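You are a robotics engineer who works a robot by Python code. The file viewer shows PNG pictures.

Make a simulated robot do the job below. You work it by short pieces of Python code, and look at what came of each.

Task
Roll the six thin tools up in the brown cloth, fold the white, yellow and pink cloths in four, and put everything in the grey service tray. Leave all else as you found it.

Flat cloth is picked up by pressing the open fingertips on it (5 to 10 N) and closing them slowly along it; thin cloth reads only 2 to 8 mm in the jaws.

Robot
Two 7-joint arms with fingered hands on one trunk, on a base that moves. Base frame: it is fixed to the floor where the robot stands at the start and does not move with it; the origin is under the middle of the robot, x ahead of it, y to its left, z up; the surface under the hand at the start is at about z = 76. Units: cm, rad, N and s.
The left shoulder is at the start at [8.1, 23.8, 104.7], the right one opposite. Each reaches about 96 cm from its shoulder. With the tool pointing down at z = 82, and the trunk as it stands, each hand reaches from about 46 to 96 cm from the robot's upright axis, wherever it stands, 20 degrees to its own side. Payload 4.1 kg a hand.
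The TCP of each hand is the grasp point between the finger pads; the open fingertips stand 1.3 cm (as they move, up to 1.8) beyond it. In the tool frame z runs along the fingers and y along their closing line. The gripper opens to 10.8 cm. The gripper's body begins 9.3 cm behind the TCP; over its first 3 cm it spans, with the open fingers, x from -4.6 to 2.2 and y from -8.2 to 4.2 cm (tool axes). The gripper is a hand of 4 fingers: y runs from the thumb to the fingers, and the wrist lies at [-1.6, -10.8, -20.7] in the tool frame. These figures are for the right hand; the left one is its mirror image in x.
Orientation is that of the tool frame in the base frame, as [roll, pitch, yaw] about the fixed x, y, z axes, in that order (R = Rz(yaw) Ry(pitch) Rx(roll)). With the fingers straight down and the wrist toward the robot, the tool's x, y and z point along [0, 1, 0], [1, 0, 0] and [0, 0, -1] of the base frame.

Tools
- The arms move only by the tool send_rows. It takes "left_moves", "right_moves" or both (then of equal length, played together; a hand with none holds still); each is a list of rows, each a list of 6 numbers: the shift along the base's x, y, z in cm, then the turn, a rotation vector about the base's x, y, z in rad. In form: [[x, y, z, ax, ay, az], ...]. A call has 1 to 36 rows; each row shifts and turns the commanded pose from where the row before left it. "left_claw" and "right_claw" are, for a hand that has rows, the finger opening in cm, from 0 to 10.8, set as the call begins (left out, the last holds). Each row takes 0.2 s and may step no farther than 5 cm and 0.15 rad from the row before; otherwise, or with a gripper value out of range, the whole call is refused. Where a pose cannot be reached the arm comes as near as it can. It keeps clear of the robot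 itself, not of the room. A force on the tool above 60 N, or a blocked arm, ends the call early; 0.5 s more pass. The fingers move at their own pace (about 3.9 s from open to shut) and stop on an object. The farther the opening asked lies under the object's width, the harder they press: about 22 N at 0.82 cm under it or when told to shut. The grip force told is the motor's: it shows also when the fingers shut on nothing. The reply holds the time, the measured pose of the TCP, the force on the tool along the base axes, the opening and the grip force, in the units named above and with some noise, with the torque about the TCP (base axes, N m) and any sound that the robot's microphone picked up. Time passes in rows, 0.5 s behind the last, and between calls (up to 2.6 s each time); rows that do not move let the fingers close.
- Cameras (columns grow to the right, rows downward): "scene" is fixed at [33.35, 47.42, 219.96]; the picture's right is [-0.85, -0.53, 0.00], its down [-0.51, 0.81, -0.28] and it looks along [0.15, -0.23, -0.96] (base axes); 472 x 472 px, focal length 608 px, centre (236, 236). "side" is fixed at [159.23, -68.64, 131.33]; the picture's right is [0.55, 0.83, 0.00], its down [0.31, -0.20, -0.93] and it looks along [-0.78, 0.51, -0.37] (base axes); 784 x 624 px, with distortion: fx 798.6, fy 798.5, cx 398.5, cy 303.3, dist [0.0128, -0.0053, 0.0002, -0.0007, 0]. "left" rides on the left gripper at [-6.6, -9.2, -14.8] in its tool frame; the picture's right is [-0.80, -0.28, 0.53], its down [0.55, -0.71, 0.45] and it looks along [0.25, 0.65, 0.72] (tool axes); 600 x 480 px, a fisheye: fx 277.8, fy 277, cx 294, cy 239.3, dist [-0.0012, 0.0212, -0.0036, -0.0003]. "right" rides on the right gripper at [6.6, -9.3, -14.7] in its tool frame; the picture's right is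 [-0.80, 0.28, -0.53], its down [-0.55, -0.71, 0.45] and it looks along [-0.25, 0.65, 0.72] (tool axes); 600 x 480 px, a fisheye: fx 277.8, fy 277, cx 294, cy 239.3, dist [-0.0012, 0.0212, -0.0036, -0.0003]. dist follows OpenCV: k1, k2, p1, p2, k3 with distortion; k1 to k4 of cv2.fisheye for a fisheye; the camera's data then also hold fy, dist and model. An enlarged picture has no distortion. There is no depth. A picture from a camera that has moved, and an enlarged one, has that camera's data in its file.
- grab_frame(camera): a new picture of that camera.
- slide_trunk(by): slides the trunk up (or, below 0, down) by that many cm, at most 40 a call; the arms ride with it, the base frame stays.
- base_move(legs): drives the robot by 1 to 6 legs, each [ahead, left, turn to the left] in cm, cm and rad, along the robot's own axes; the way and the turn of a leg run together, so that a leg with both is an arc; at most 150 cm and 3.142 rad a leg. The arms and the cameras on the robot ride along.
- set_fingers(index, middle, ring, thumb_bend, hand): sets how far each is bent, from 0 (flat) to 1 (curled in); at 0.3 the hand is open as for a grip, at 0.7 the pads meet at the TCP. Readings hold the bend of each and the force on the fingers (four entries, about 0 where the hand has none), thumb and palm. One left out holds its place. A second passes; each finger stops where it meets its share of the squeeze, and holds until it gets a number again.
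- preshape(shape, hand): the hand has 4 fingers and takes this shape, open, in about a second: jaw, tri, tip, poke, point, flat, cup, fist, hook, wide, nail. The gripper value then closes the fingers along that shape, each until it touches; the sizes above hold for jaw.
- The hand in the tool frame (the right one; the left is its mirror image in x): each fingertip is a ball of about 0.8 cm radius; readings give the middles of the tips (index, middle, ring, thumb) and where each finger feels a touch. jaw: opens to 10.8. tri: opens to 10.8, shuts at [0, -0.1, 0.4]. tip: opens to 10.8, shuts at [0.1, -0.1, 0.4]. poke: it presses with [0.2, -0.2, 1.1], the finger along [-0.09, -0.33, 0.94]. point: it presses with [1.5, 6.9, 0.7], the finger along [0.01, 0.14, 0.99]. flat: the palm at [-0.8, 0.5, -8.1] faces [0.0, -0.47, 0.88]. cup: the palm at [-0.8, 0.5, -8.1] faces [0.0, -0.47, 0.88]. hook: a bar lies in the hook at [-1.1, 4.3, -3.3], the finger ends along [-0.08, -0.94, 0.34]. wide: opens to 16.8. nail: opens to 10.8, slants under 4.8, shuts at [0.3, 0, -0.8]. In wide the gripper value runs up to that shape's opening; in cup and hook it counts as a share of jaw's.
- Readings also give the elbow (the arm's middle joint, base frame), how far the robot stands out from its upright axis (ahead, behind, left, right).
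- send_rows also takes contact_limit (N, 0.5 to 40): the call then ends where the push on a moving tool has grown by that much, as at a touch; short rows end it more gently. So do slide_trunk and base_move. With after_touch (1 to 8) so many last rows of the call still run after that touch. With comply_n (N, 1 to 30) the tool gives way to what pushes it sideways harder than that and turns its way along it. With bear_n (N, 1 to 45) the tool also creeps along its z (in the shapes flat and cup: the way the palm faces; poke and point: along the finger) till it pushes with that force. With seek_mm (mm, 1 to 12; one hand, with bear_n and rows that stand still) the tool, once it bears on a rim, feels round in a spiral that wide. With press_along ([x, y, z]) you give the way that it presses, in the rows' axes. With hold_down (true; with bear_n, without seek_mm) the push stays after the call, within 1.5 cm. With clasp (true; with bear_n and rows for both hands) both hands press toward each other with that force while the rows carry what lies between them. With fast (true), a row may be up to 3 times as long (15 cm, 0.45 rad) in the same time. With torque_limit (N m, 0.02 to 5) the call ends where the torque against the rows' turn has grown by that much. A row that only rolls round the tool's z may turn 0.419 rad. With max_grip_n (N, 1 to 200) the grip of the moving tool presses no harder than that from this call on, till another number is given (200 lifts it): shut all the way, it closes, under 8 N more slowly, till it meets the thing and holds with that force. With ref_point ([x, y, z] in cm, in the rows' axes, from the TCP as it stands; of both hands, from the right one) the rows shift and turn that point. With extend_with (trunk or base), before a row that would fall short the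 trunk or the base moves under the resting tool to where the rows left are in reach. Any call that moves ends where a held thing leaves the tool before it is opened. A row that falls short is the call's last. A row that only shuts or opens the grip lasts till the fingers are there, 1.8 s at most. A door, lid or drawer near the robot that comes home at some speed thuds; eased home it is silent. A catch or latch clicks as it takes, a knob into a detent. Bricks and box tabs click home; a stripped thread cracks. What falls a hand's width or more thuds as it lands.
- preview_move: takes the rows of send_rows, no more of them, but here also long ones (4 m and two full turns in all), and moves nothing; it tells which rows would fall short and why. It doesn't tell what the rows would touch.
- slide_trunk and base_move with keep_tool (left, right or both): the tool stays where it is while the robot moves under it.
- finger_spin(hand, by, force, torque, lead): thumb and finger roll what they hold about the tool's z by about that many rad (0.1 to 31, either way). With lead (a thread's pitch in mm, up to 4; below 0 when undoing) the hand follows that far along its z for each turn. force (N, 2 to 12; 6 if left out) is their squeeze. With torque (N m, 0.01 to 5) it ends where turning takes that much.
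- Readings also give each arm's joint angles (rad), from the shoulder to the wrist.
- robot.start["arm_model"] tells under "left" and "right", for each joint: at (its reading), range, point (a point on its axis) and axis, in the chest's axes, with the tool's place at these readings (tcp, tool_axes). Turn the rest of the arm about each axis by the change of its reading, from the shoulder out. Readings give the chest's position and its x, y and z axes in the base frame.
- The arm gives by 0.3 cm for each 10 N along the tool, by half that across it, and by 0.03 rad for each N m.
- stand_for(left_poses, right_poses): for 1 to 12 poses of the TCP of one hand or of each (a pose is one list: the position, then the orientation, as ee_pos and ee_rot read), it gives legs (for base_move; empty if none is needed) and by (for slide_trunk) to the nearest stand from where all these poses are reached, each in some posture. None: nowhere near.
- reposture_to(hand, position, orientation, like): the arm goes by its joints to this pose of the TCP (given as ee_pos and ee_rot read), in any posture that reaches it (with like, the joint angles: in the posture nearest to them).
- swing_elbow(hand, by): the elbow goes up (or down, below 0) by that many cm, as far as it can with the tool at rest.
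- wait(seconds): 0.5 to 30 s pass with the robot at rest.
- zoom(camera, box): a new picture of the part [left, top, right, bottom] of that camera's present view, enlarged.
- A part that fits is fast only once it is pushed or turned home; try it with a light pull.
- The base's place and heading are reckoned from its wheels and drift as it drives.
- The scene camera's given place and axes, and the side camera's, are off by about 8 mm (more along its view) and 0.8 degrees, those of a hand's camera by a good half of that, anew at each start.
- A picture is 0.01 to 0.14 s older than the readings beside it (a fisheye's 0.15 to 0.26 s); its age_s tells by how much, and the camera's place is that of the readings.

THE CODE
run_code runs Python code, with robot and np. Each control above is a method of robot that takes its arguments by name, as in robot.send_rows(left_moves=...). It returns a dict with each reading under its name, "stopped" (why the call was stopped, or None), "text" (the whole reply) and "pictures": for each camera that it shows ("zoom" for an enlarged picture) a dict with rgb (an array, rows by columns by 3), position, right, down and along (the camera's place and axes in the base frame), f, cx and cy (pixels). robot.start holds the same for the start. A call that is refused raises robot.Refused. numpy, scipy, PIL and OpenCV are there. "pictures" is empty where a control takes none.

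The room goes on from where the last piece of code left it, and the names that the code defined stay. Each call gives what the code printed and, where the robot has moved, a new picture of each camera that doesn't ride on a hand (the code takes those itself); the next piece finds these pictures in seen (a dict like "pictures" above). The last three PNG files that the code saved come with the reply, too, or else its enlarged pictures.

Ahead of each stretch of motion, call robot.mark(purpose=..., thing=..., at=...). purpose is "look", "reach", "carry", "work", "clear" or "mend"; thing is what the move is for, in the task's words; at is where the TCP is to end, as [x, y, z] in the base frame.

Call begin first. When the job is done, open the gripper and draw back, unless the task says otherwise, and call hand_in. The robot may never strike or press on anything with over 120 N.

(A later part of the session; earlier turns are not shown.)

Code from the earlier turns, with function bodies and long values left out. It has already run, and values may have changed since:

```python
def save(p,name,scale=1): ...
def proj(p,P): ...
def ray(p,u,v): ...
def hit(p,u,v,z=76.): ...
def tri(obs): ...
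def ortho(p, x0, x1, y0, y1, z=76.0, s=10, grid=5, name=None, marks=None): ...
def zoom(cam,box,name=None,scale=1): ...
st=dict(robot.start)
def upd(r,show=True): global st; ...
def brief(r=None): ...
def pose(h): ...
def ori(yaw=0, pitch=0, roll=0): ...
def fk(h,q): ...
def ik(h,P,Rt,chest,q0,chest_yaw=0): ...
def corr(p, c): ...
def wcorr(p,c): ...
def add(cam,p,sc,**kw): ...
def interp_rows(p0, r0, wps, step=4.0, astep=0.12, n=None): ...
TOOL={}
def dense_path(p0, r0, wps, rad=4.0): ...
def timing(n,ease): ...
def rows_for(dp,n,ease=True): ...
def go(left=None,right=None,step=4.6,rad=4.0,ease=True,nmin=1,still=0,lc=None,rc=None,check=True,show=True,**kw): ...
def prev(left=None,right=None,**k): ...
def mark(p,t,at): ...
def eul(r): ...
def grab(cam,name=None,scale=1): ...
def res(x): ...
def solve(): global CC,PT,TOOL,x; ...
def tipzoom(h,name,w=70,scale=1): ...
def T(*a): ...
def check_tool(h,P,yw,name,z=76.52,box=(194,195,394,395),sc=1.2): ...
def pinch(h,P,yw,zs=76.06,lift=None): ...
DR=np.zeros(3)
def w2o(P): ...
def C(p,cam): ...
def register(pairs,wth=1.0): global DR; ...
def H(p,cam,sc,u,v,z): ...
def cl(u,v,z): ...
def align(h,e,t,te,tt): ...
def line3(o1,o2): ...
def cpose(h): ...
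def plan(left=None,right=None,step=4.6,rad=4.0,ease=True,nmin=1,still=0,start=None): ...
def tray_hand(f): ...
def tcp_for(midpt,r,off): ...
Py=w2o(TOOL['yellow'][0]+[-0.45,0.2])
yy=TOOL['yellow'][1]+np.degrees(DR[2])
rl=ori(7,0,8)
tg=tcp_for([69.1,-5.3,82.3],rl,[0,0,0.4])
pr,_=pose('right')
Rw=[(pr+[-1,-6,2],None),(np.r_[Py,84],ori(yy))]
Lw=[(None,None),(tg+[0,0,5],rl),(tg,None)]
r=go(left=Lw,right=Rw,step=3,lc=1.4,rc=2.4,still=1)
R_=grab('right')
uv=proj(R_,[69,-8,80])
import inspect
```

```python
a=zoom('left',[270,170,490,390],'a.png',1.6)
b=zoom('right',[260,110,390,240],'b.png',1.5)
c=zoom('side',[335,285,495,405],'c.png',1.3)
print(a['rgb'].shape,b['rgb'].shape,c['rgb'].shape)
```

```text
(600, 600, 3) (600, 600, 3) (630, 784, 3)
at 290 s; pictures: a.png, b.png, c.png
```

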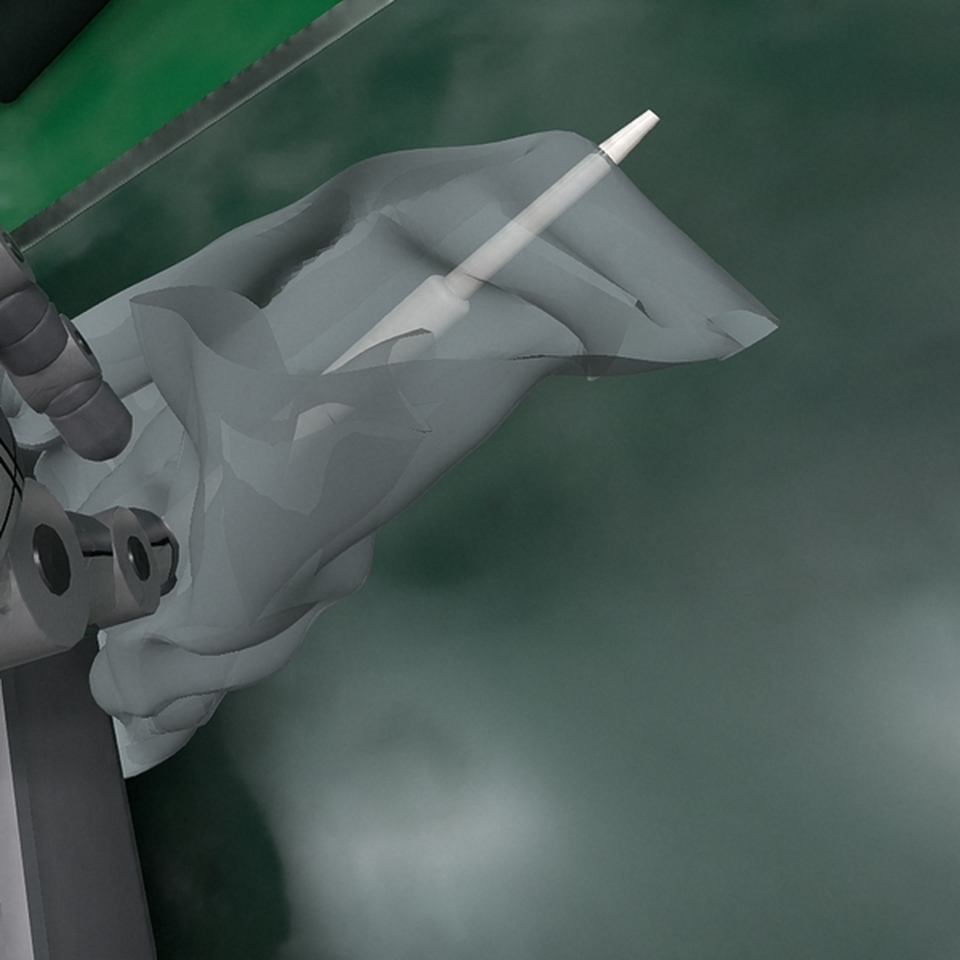

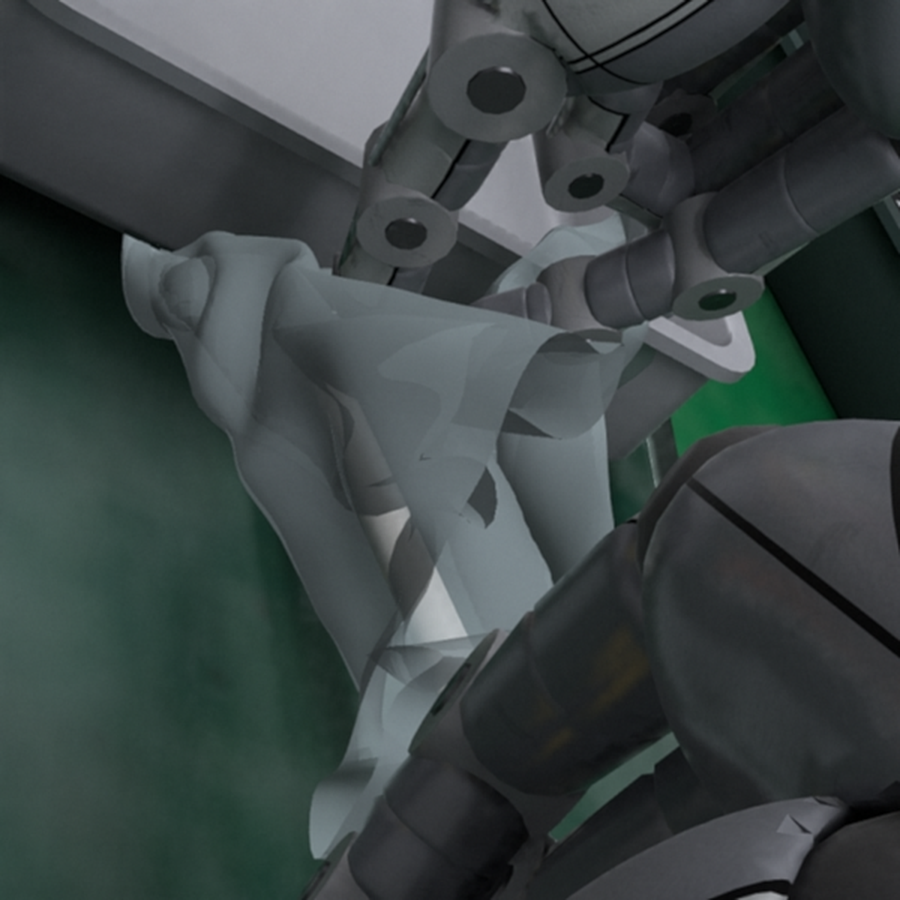

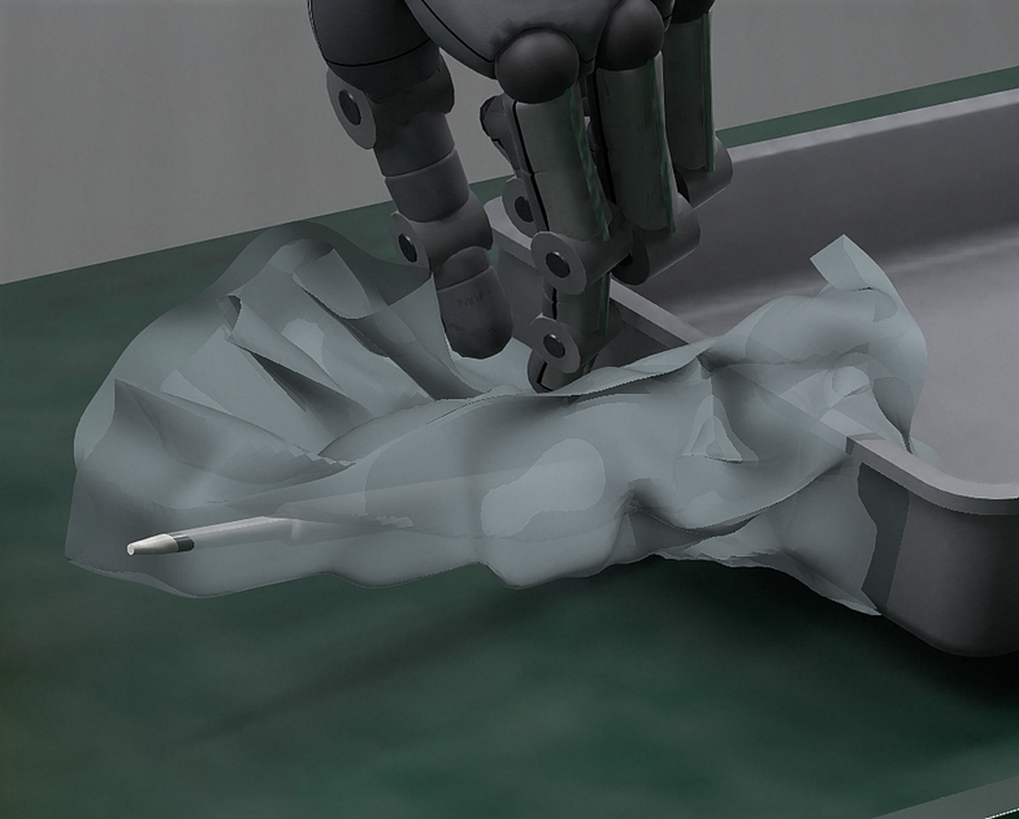

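```python
tip=T(('left',a,1.6,654,115),('side',c,1.3,131,549))
sh=T(('left',a,1.6,452,292),('side',c,1.3,297,527))
print(tip,sh)
tp=np.array(tip[0] if isinstance(tip,tuple) else tip); sp=np.array(sh[0] if isinstance(sh,tuple) else sh)
d=(sp-tp)/np.linalg.norm(sp-tp); print(d,np.linalg.norm(sp-tp))
for s in (0,4.5,6,8,10,12,15):
    P=tp+d*s
    print(s,P.round(2),(np.array(proj(C(a,'left'),P))*1.6).round(0),(np.array(proj(C(b,'right'),P))*1.5).round(0),(np.array(proj(C(c,'side'),P))*1.3).round(0))
sc=zoom('scene',[150,130,270,250],'d.png',1.8)
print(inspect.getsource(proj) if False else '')
```

```text
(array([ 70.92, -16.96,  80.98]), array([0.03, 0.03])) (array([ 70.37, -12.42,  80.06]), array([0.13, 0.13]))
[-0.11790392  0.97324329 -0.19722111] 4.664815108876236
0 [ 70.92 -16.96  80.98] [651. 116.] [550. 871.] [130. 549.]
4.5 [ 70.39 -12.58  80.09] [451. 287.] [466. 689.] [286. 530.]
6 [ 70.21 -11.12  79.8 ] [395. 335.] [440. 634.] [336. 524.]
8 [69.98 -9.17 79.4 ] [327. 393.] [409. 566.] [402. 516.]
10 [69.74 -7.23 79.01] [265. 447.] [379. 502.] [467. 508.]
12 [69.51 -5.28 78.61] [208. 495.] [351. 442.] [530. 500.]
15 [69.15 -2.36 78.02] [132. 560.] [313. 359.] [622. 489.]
at 293 s; pictures: d.png
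```

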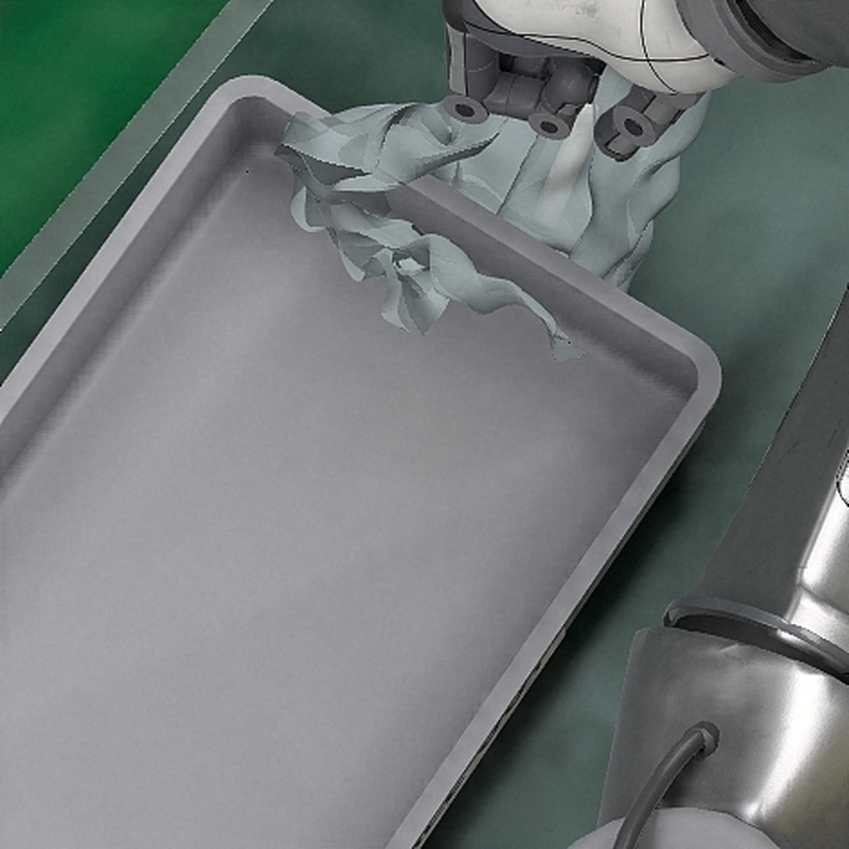

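```python
from PIL import Image, ImageDraw
sc=zoom('scene',[205,130,265,190])
im=Image.fromarray(sc['rgb']).resize((944,944),Image.BICUBIC); dr=ImageDraw.Draw(im)
k=944/sc['rgb'].shape[0]
for s in (8,10,11,12,13,14,15):
    u,v=np.array(proj(C(sc,'scene'),tp+d*s))*k
    dr.ellipse([u-3,v-3,u+3,v+3],outline='red'); dr.text((u+6,v-4),str(s),fill='red')
P,Rr=pose('left')
for t in st['left_fingertips']:
    w=P+Rr.apply(t); print(w.round(2))
    u,v=np.array(proj(C(sc,'scene'),w))*k; dr.ellipse([u-3,v-3,u+3,v+3],outline='blue')
im.save('d.png')
```

```text
[70.42 -5.13 82.3 ]
[68.59 -5.14 87.85]
[68.06 -3.61 89.02]
[67.56 -5.43 82.36]
at 295 s; pictures: d.png
```

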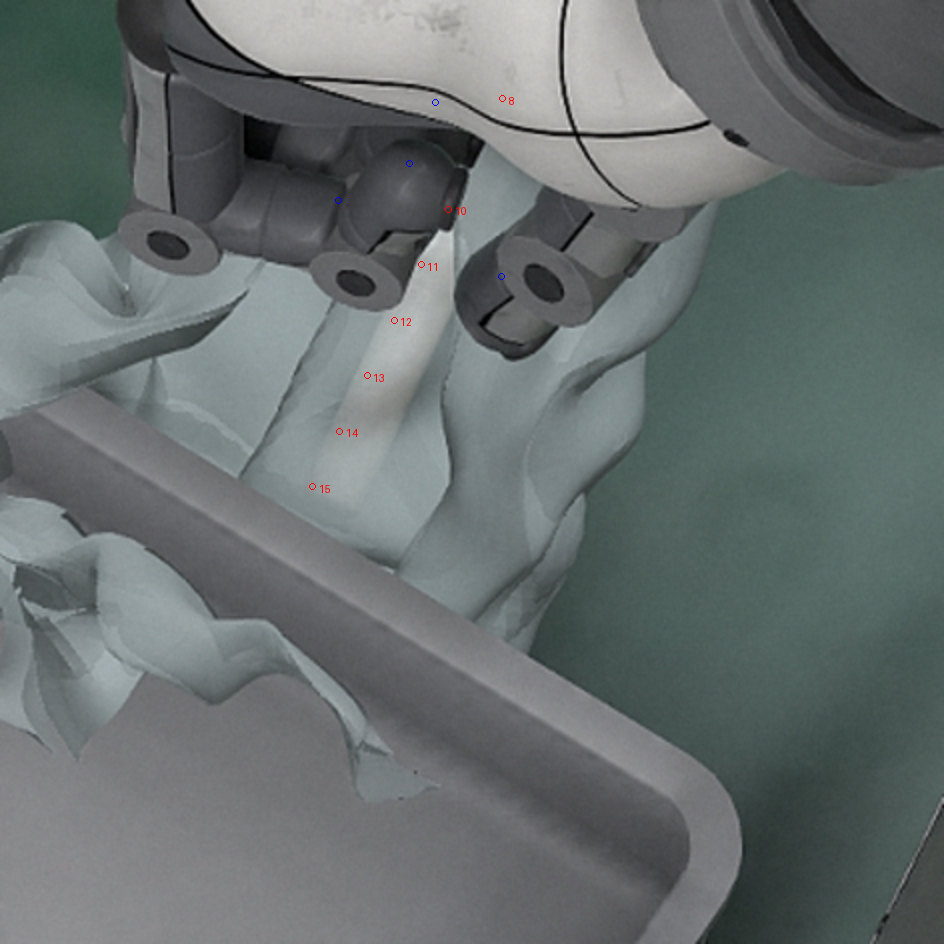

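```python
mark('mend','silver tool',[69.45,-7.0,79.3])
r=go(left=[([69.15,-5.0,80.0],ori(7,0,2)),([69.2,-5.4,79.2],ori(7,0,-1)),([69.4,-7.0,79.3],ori(7,0,-5))],step=0.9,rad=0.6,lc=1.8,still=2,contact_limit=8)
a=zoom('left',[230,170,450,390],'a.png',1.6)
b=zoom('right',[260,110,390,240],'b.png',1.5)
c=zoom('side',[335,285,495,405],'c.png',1.3)
print(st['left_finger forces'],st['left_touch'])
```

```text
t=298.4 stopped=None
 L p=[69.42, -6.96, 79.36] r=[3.14, 0.093, 1.691] F=[-0.8, 3.1, 0.8] gap=1.7 g=3.1 elb=[43.2, 26.0, 98.3]
 R p=[61.53, -25.76, 84.06] r=[3.138, -0.003, 2.744] F=[0.6, 0.8, 1.3] gap=2.56 g=0.0 elb=[37.6, -51.9, 126.3]
[0.0, 0.1, 0.1, 0.0, 0.0, 0.0] [None, None, None, [0.33, -0.38, -0.4]]
at 299 s; pictures: scene, side, a.png, b.png, c.png
```

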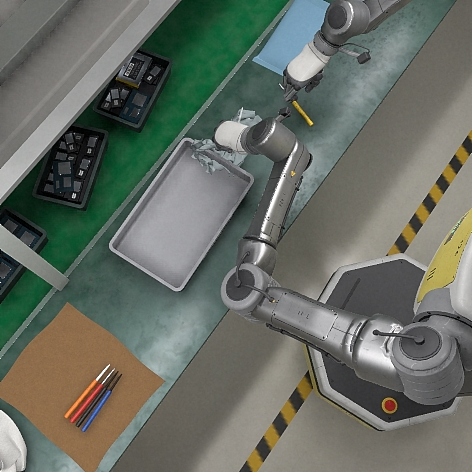

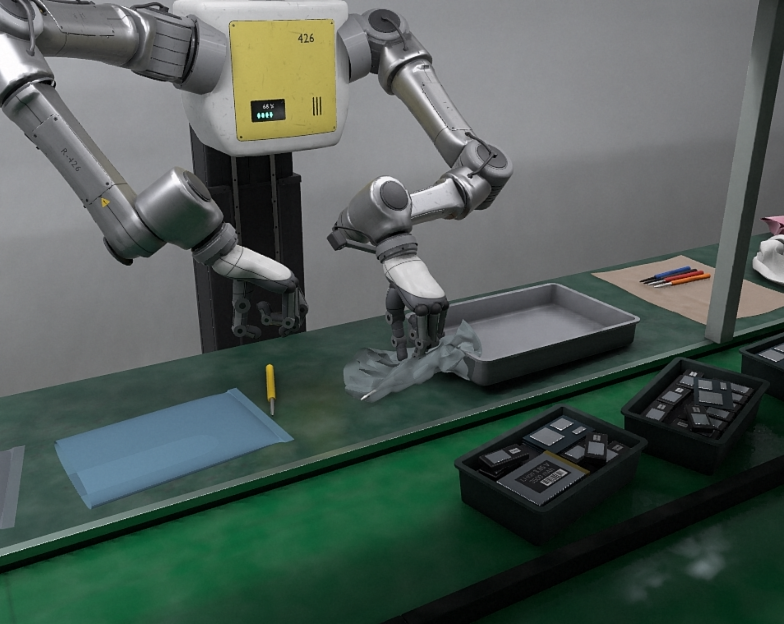

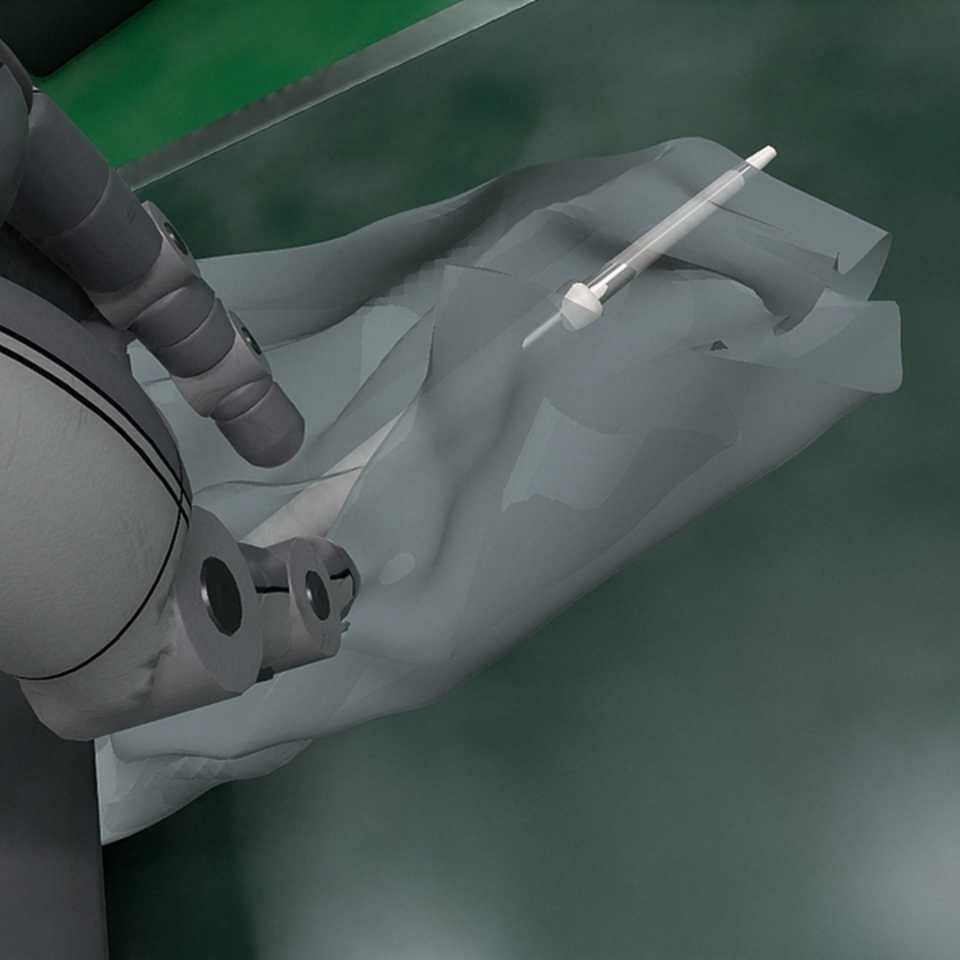

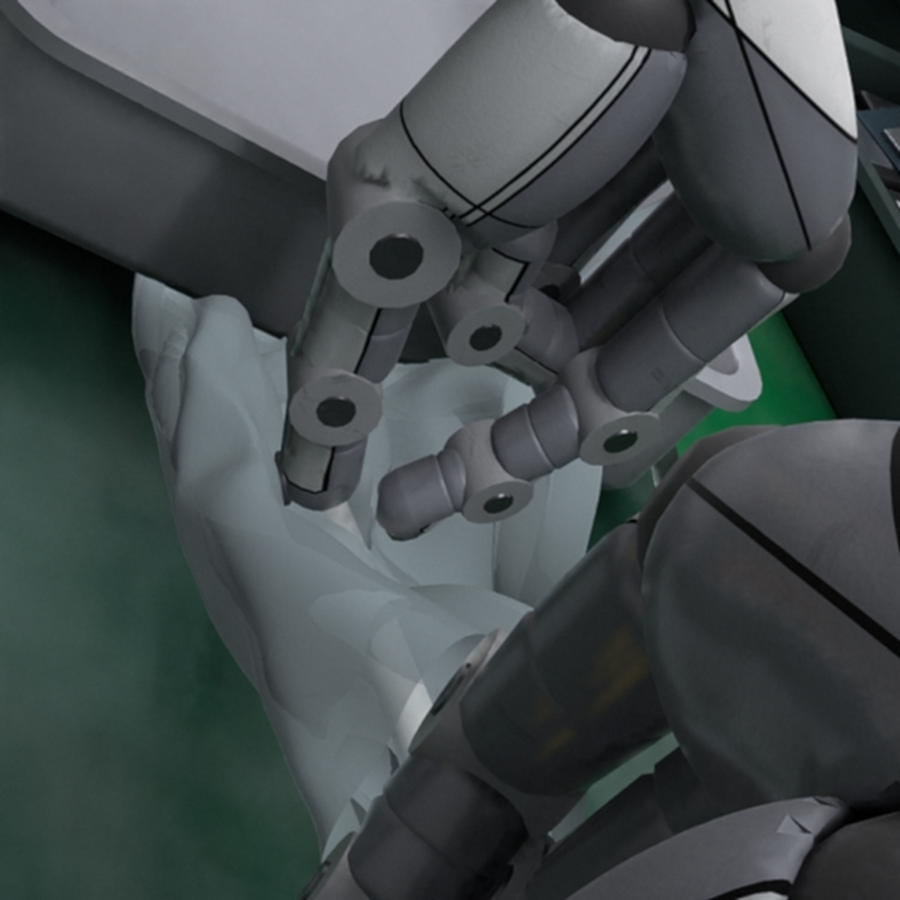

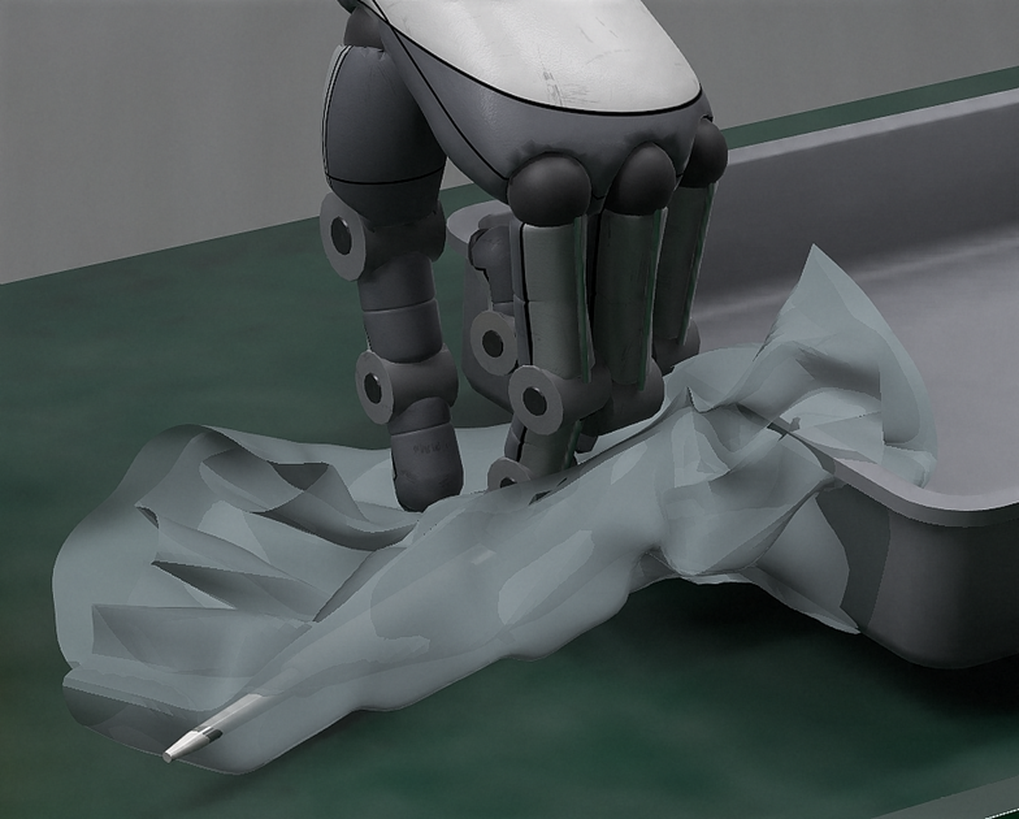

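```python
tip=T(('left',a,1.6,772,150),('side',c,1.3,167,757))
print(tip)
ln=line3(('left',a,1.6,(772,150),(300,525)),('side',c,1.3,(167,757),(262,700)))
print(ln)
sc=zoom('scene',[195,125,265,195],'d.png',2)
tp=tip[0]
for z in (76.5,77,77.5,78,78.5):
    print(z,H(a,'left',1.6,310,512,z).round(2),H(b,'right',1.5,345,520,z).round(2),H(a,'left',1.6,588,300,z).round(2),H(b,'right',1.5,415,705,z).round(2))
```

```text
(array([ 73.57, -17.81,  77.22]), array([0.19, 0.19]))
plane angle 80.0
(array([ 71.83446075, -12.98141231,  77.15988762]), array([-0.32734298,  0.94473986,  0.01769686]))
76.5 [70.19 -6.54 76.5 ] [70.88 -5.19 76.5 ] [ 72.37 -13.58  76.5 ] [72.3  -9.92 76.5 ]
77 [69.94 -6.73 77.  ] [70.46 -5.78 77.  ] [ 72.06 -13.57  77.  ] [ 71.85 -10.41  77.  ]
77.5 [69.69 -6.91 77.5 ] [70.04 -6.37 77.5 ] [ 71.75 -13.57  77.5 ] [ 71.4 -10.9  77.5]
78 [69.44 -7.09 78.  ] [69.62 -6.97 78.  ] [ 71.44 -13.56  78.  ] [ 70.96 -11.38  78.  ]
78.5 [69.18 -7.27 78.5 ] [69.21 -7.56 78.5 ] [ 71.13 -13.55  78.5 ] [ 70.51 -11.87  78.5 ]
at 302 s; pictures: d.png
```

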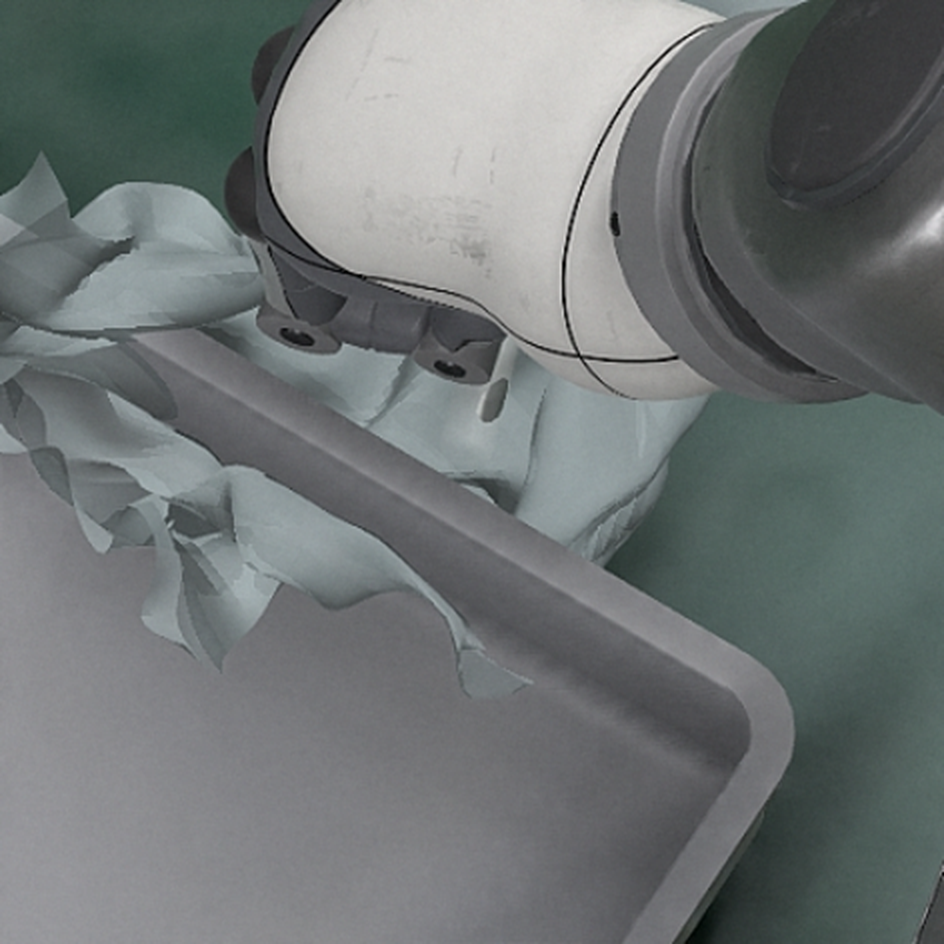

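```python
r=go(left=[([69.45,-6.8,80.2],ori(10,0,0)),([70.0,-5.0,80.2],ori(17,0,9))],step=0.8,rad=0.6,lc=1.3,still=2)
a=zoom('left',[230,170,450,390],'a.png',1.6)
b=zoom('right',[260,110,390,240],'b.png',1.5)
sc=zoom('scene',[195,125,265,195],'d.png',2)
c=zoom('side',[335,285,495,405])
print(st['left_finger forces'],st['left_touch'])
```

```text
t=306.8 stopped=None
 L p=[70.0, -5.09, 80.24] r=[3.142, -0.159, 1.866] F=[0.0, -2.4, 0.9] gap=0.74 g=0.5 elb=[44.5, 20.8, 100.5]
 R p=[61.54, -25.76, 84.05] r=[3.138, -0.003, 2.744] F=[0.7, 0.8, 1.3] gap=2.56 g=0.0 elb=[37.6, -51.9, 126.4]
[0.1, 0.0, 0.1, 0.0, 0.0, 0.0] [None, None, None, [0.33, -0.38, -0.4]]
at 308 s; pictures: scene, side, a.png, b.png, d.png
```

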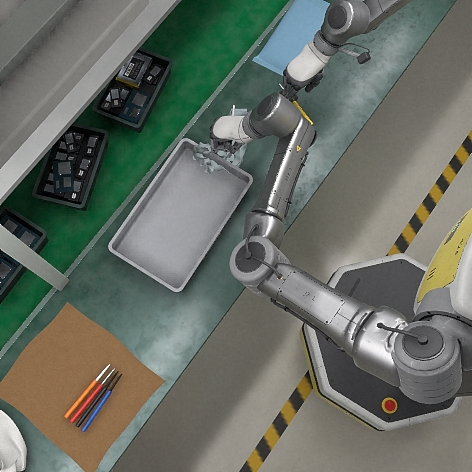

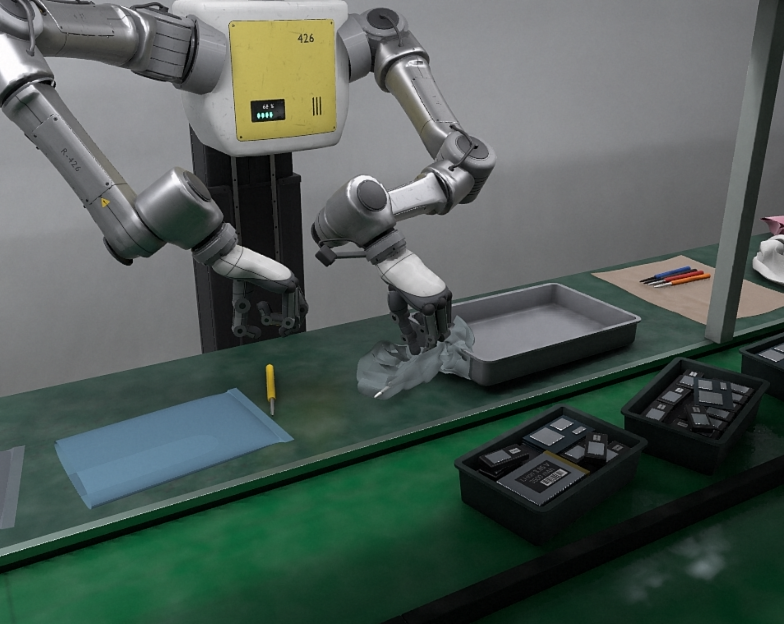

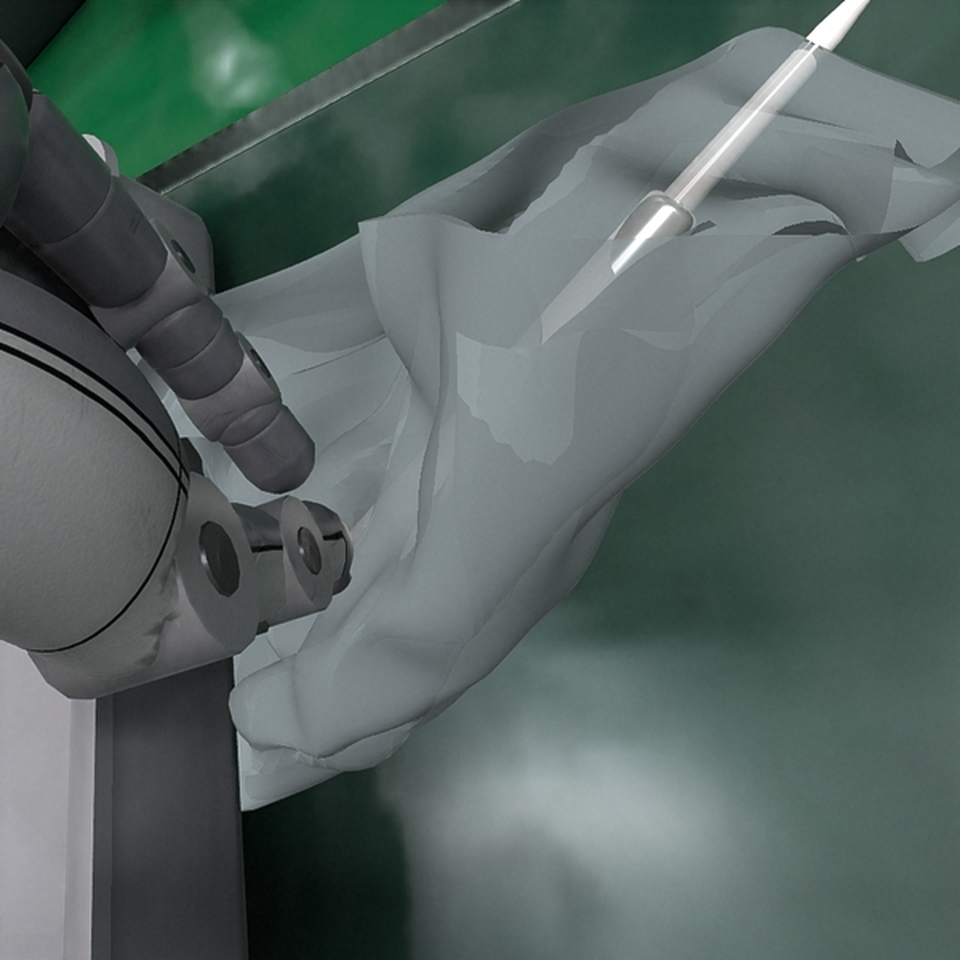

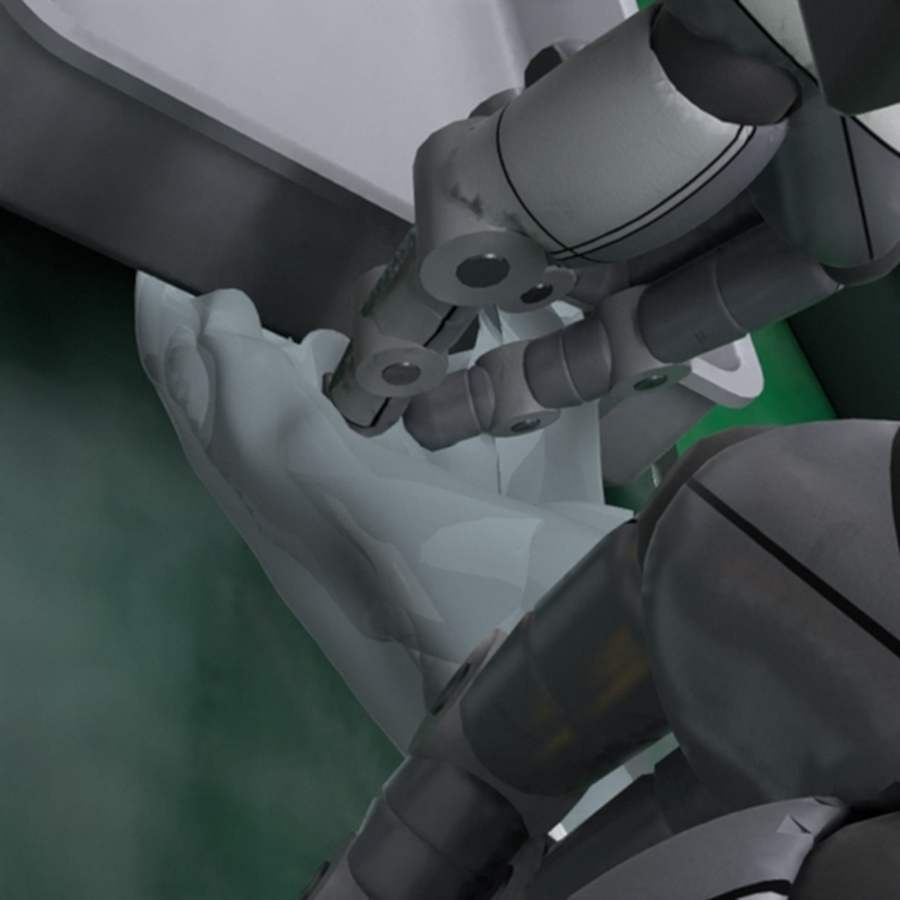

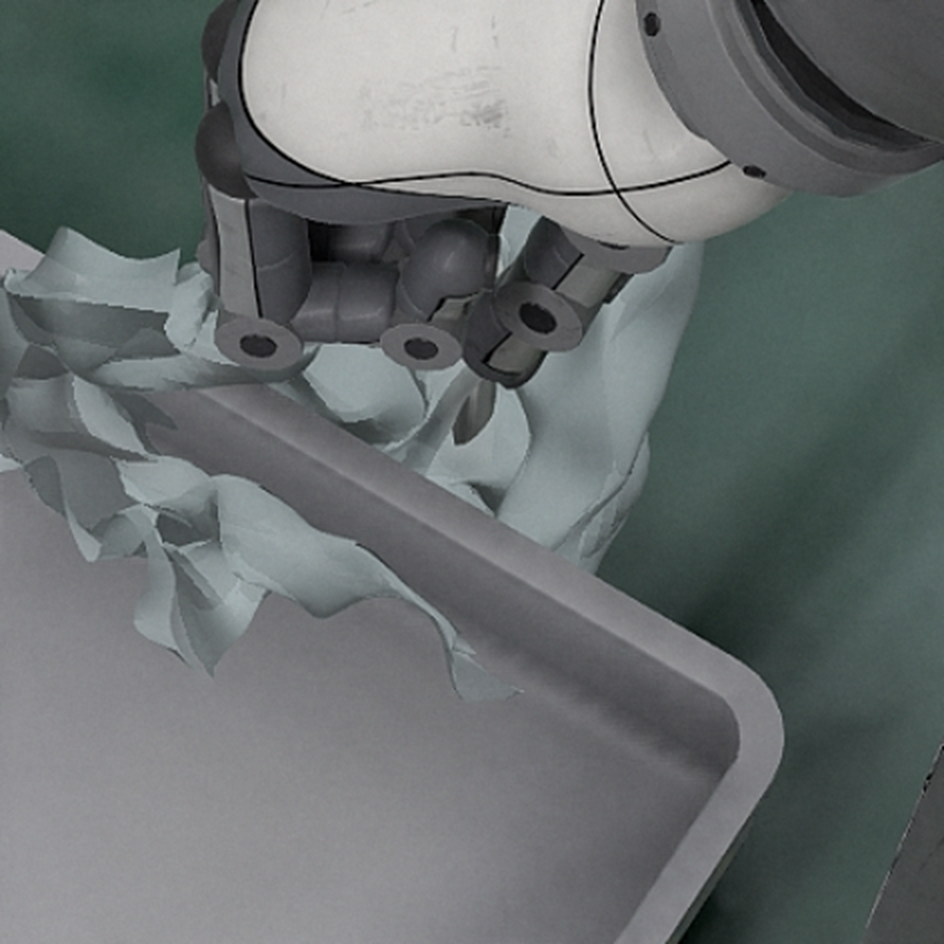

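```python
save(c,'c.png',1.3)
for z in (76.5,77,77.5,78,78.5):
    print(z,H(sc,'scene',2,452,462,z).round(2),H(sc,'scene',2,485,390,z).round(2),H(a,'left',1.6,675,200,z).round(2),H(a,'left',1.6,362,533,z).round(2))
print(T(('left',a,1.6,868,-8),('right',b,1.5,565,850)))
P,Rr=pose('left')
for t in st['left_fingertips']: print((P+Rr.apply(t)).round(2))
```

```text
76.5 [69.01 -3.8  76.5 ] [69.3  -5.37 76.5 ] [ 74.76 -12.59  76.5 ] [70.11 -4.42 76.5 ]
77 [68.89 -3.62 77.  ] [69.18 -5.19 77.  ] [ 74.45 -12.7   77.  ] [69.93 -4.76 77.  ]
77.5 [68.76 -3.44 77.5 ] [69.05 -5.   77.5 ] [ 74.14 -12.8   77.5 ] [69.75 -5.1  77.5 ]
78 [68.64 -3.26 78.  ] [68.93 -4.82 78.  ] [ 73.83 -12.91  78.  ] [69.57 -5.44 78.  ]
78.5 [68.51 -3.08 78.5 ] [68.8  -4.63 78.5 ] [ 73.52 -13.01  78.5 ] [69.4  -5.77 78.5 ]
(array([ 72.36, -16.47,  81.36]), array([1., 1.]))
[70.93 -4.88 79.84]
[69.52 -5.17 85.58]
[68.76 -3.66 86.65]
[68.91 -5.43 79.92]
at 308 s; pictures: c.png
```

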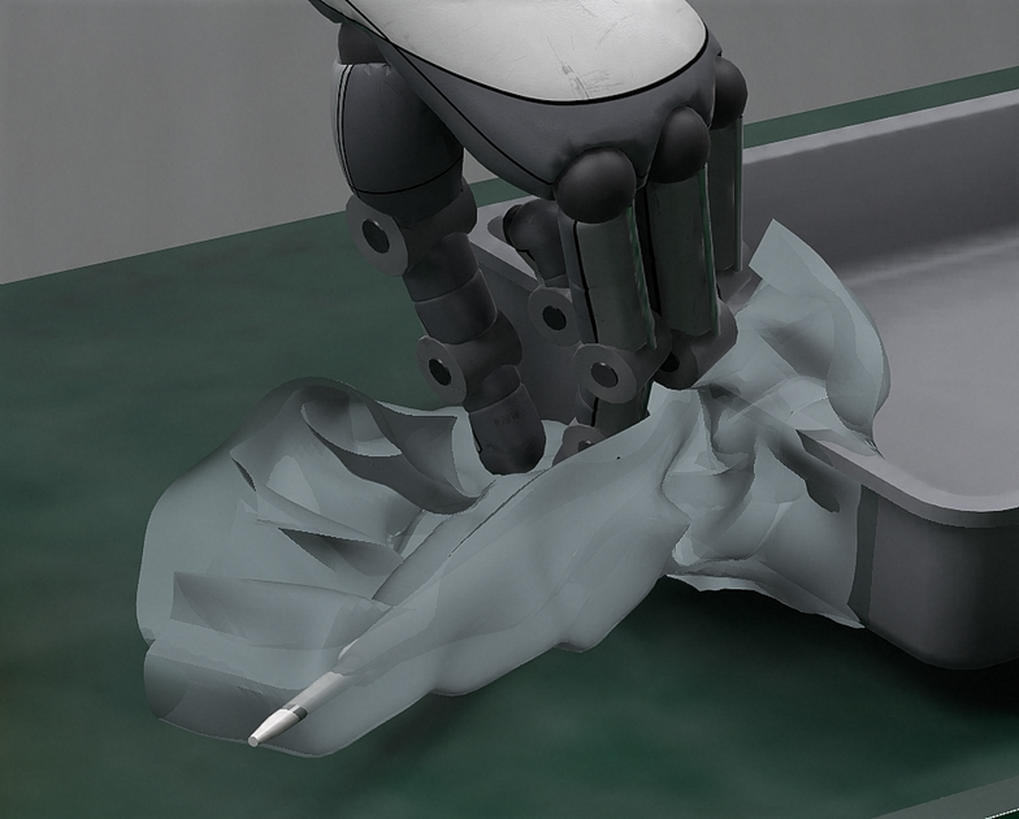

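```python
ln=line3(('left',a,1.6,(850,10),(560,318)),('side',c,1.3,(253,742),(345,665)))
print(ln)
p0,dd=ln
print(T(('left',a,1.6,675,200),('side',c,1.3,345,665)))
for s in np.arange(-6,16,2):
    P=p0+dd*s
    print(s,P.round(2),(np.array(proj(C(a,'left'),P))*1.6).round(0),(np.array(proj(C(c,'side'),P))*1.3).round(0),(np.array(proj(C(sc,'scene'),P))*2).round(0))
```

```text
plane angle 76.0
(array([ 72.72202865, -11.22088916,  78.29248002]), array([-0.48893346,  0.87228781, -0.00761917]))
(array([ 73.66, -13.  ,  78.24]), array([0.04, 0.04]))
-6 [ 75.66 -16.45  78.34] [846.  14.] [260. 736.] [ 526. -261.]
-4 [ 74.68 -14.71  78.32] [758. 108.] [305. 698.] [ 519. -167.]
-2 [ 73.7  -12.97  78.31] [674. 197.] [349. 662.] [511. -72.]
0 [ 72.72 -11.22  78.29] [594. 282.] [391. 626.] [504.  23.]
2 [71.74 -9.48 78.28] [518. 363.] [432. 592.] [496. 119.]
4 [70.77 -7.73 78.26] [445. 440.] [473. 558.] [489. 216.]
6 [69.79 -5.99 78.25] [376. 513.] [512. 526.] [481. 314.]
8 [68.81 -4.24 78.23] [311. 583.] [549. 494.] [473. 412.]
10 [67.83 -2.5  78.22] [248. 650.] [586. 463.] [466. 511.]
12 [66.85 -0.75 78.2 ] [188. 714.] [622. 433.] [458. 610.]
14 [65.88  0.99 78.19] [130. 775.] [657. 404.] [450. 710.]
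at 308 s; pictures: none, as the robot has not moved
```

```python
r=go(left=[([69.6,-5.3,79.6],ori(24,0,9)),([69.5,-5.35,78.6],ori(27,0,9))],step=0.4,rad=0.3,lc=1.45,still=2)
a=zoom('left',[230,170,450,390],'a.png',1.6)
b=zoom('right',[260,110,390,240],'b.png',1.5)
sc=zoom('scene',[195,125,265,195],'d.png',2)
c=zoom('side',[335,285,495,405])
print(st['left_finger forces'],st['left_touch'])
```

```text
t=313.7 stopped=None
 L p=[69.47, -5.26, 78.72] r=[3.142, -0.161, 2.046] F=[0.4, -0.9, 4.7] gap=1.46 g=0.0 elb=[43.9, 18.3, 99.9]
 R p=[61.53, -25.76, 84.05] r=[3.138, -0.003, 2.744] F=[0.5, 0.7, 1.1] gap=2.56 g=0.0 elb=[37.6, -51.8, 126.3]
[0.1, 0.0, 0.0, 0.0, 0.0, 0.0] [None, None, None, [0.33, -0.38, -0.4]]
at 315 s; pictures: scene, side, a.png, b.png, d.png
```

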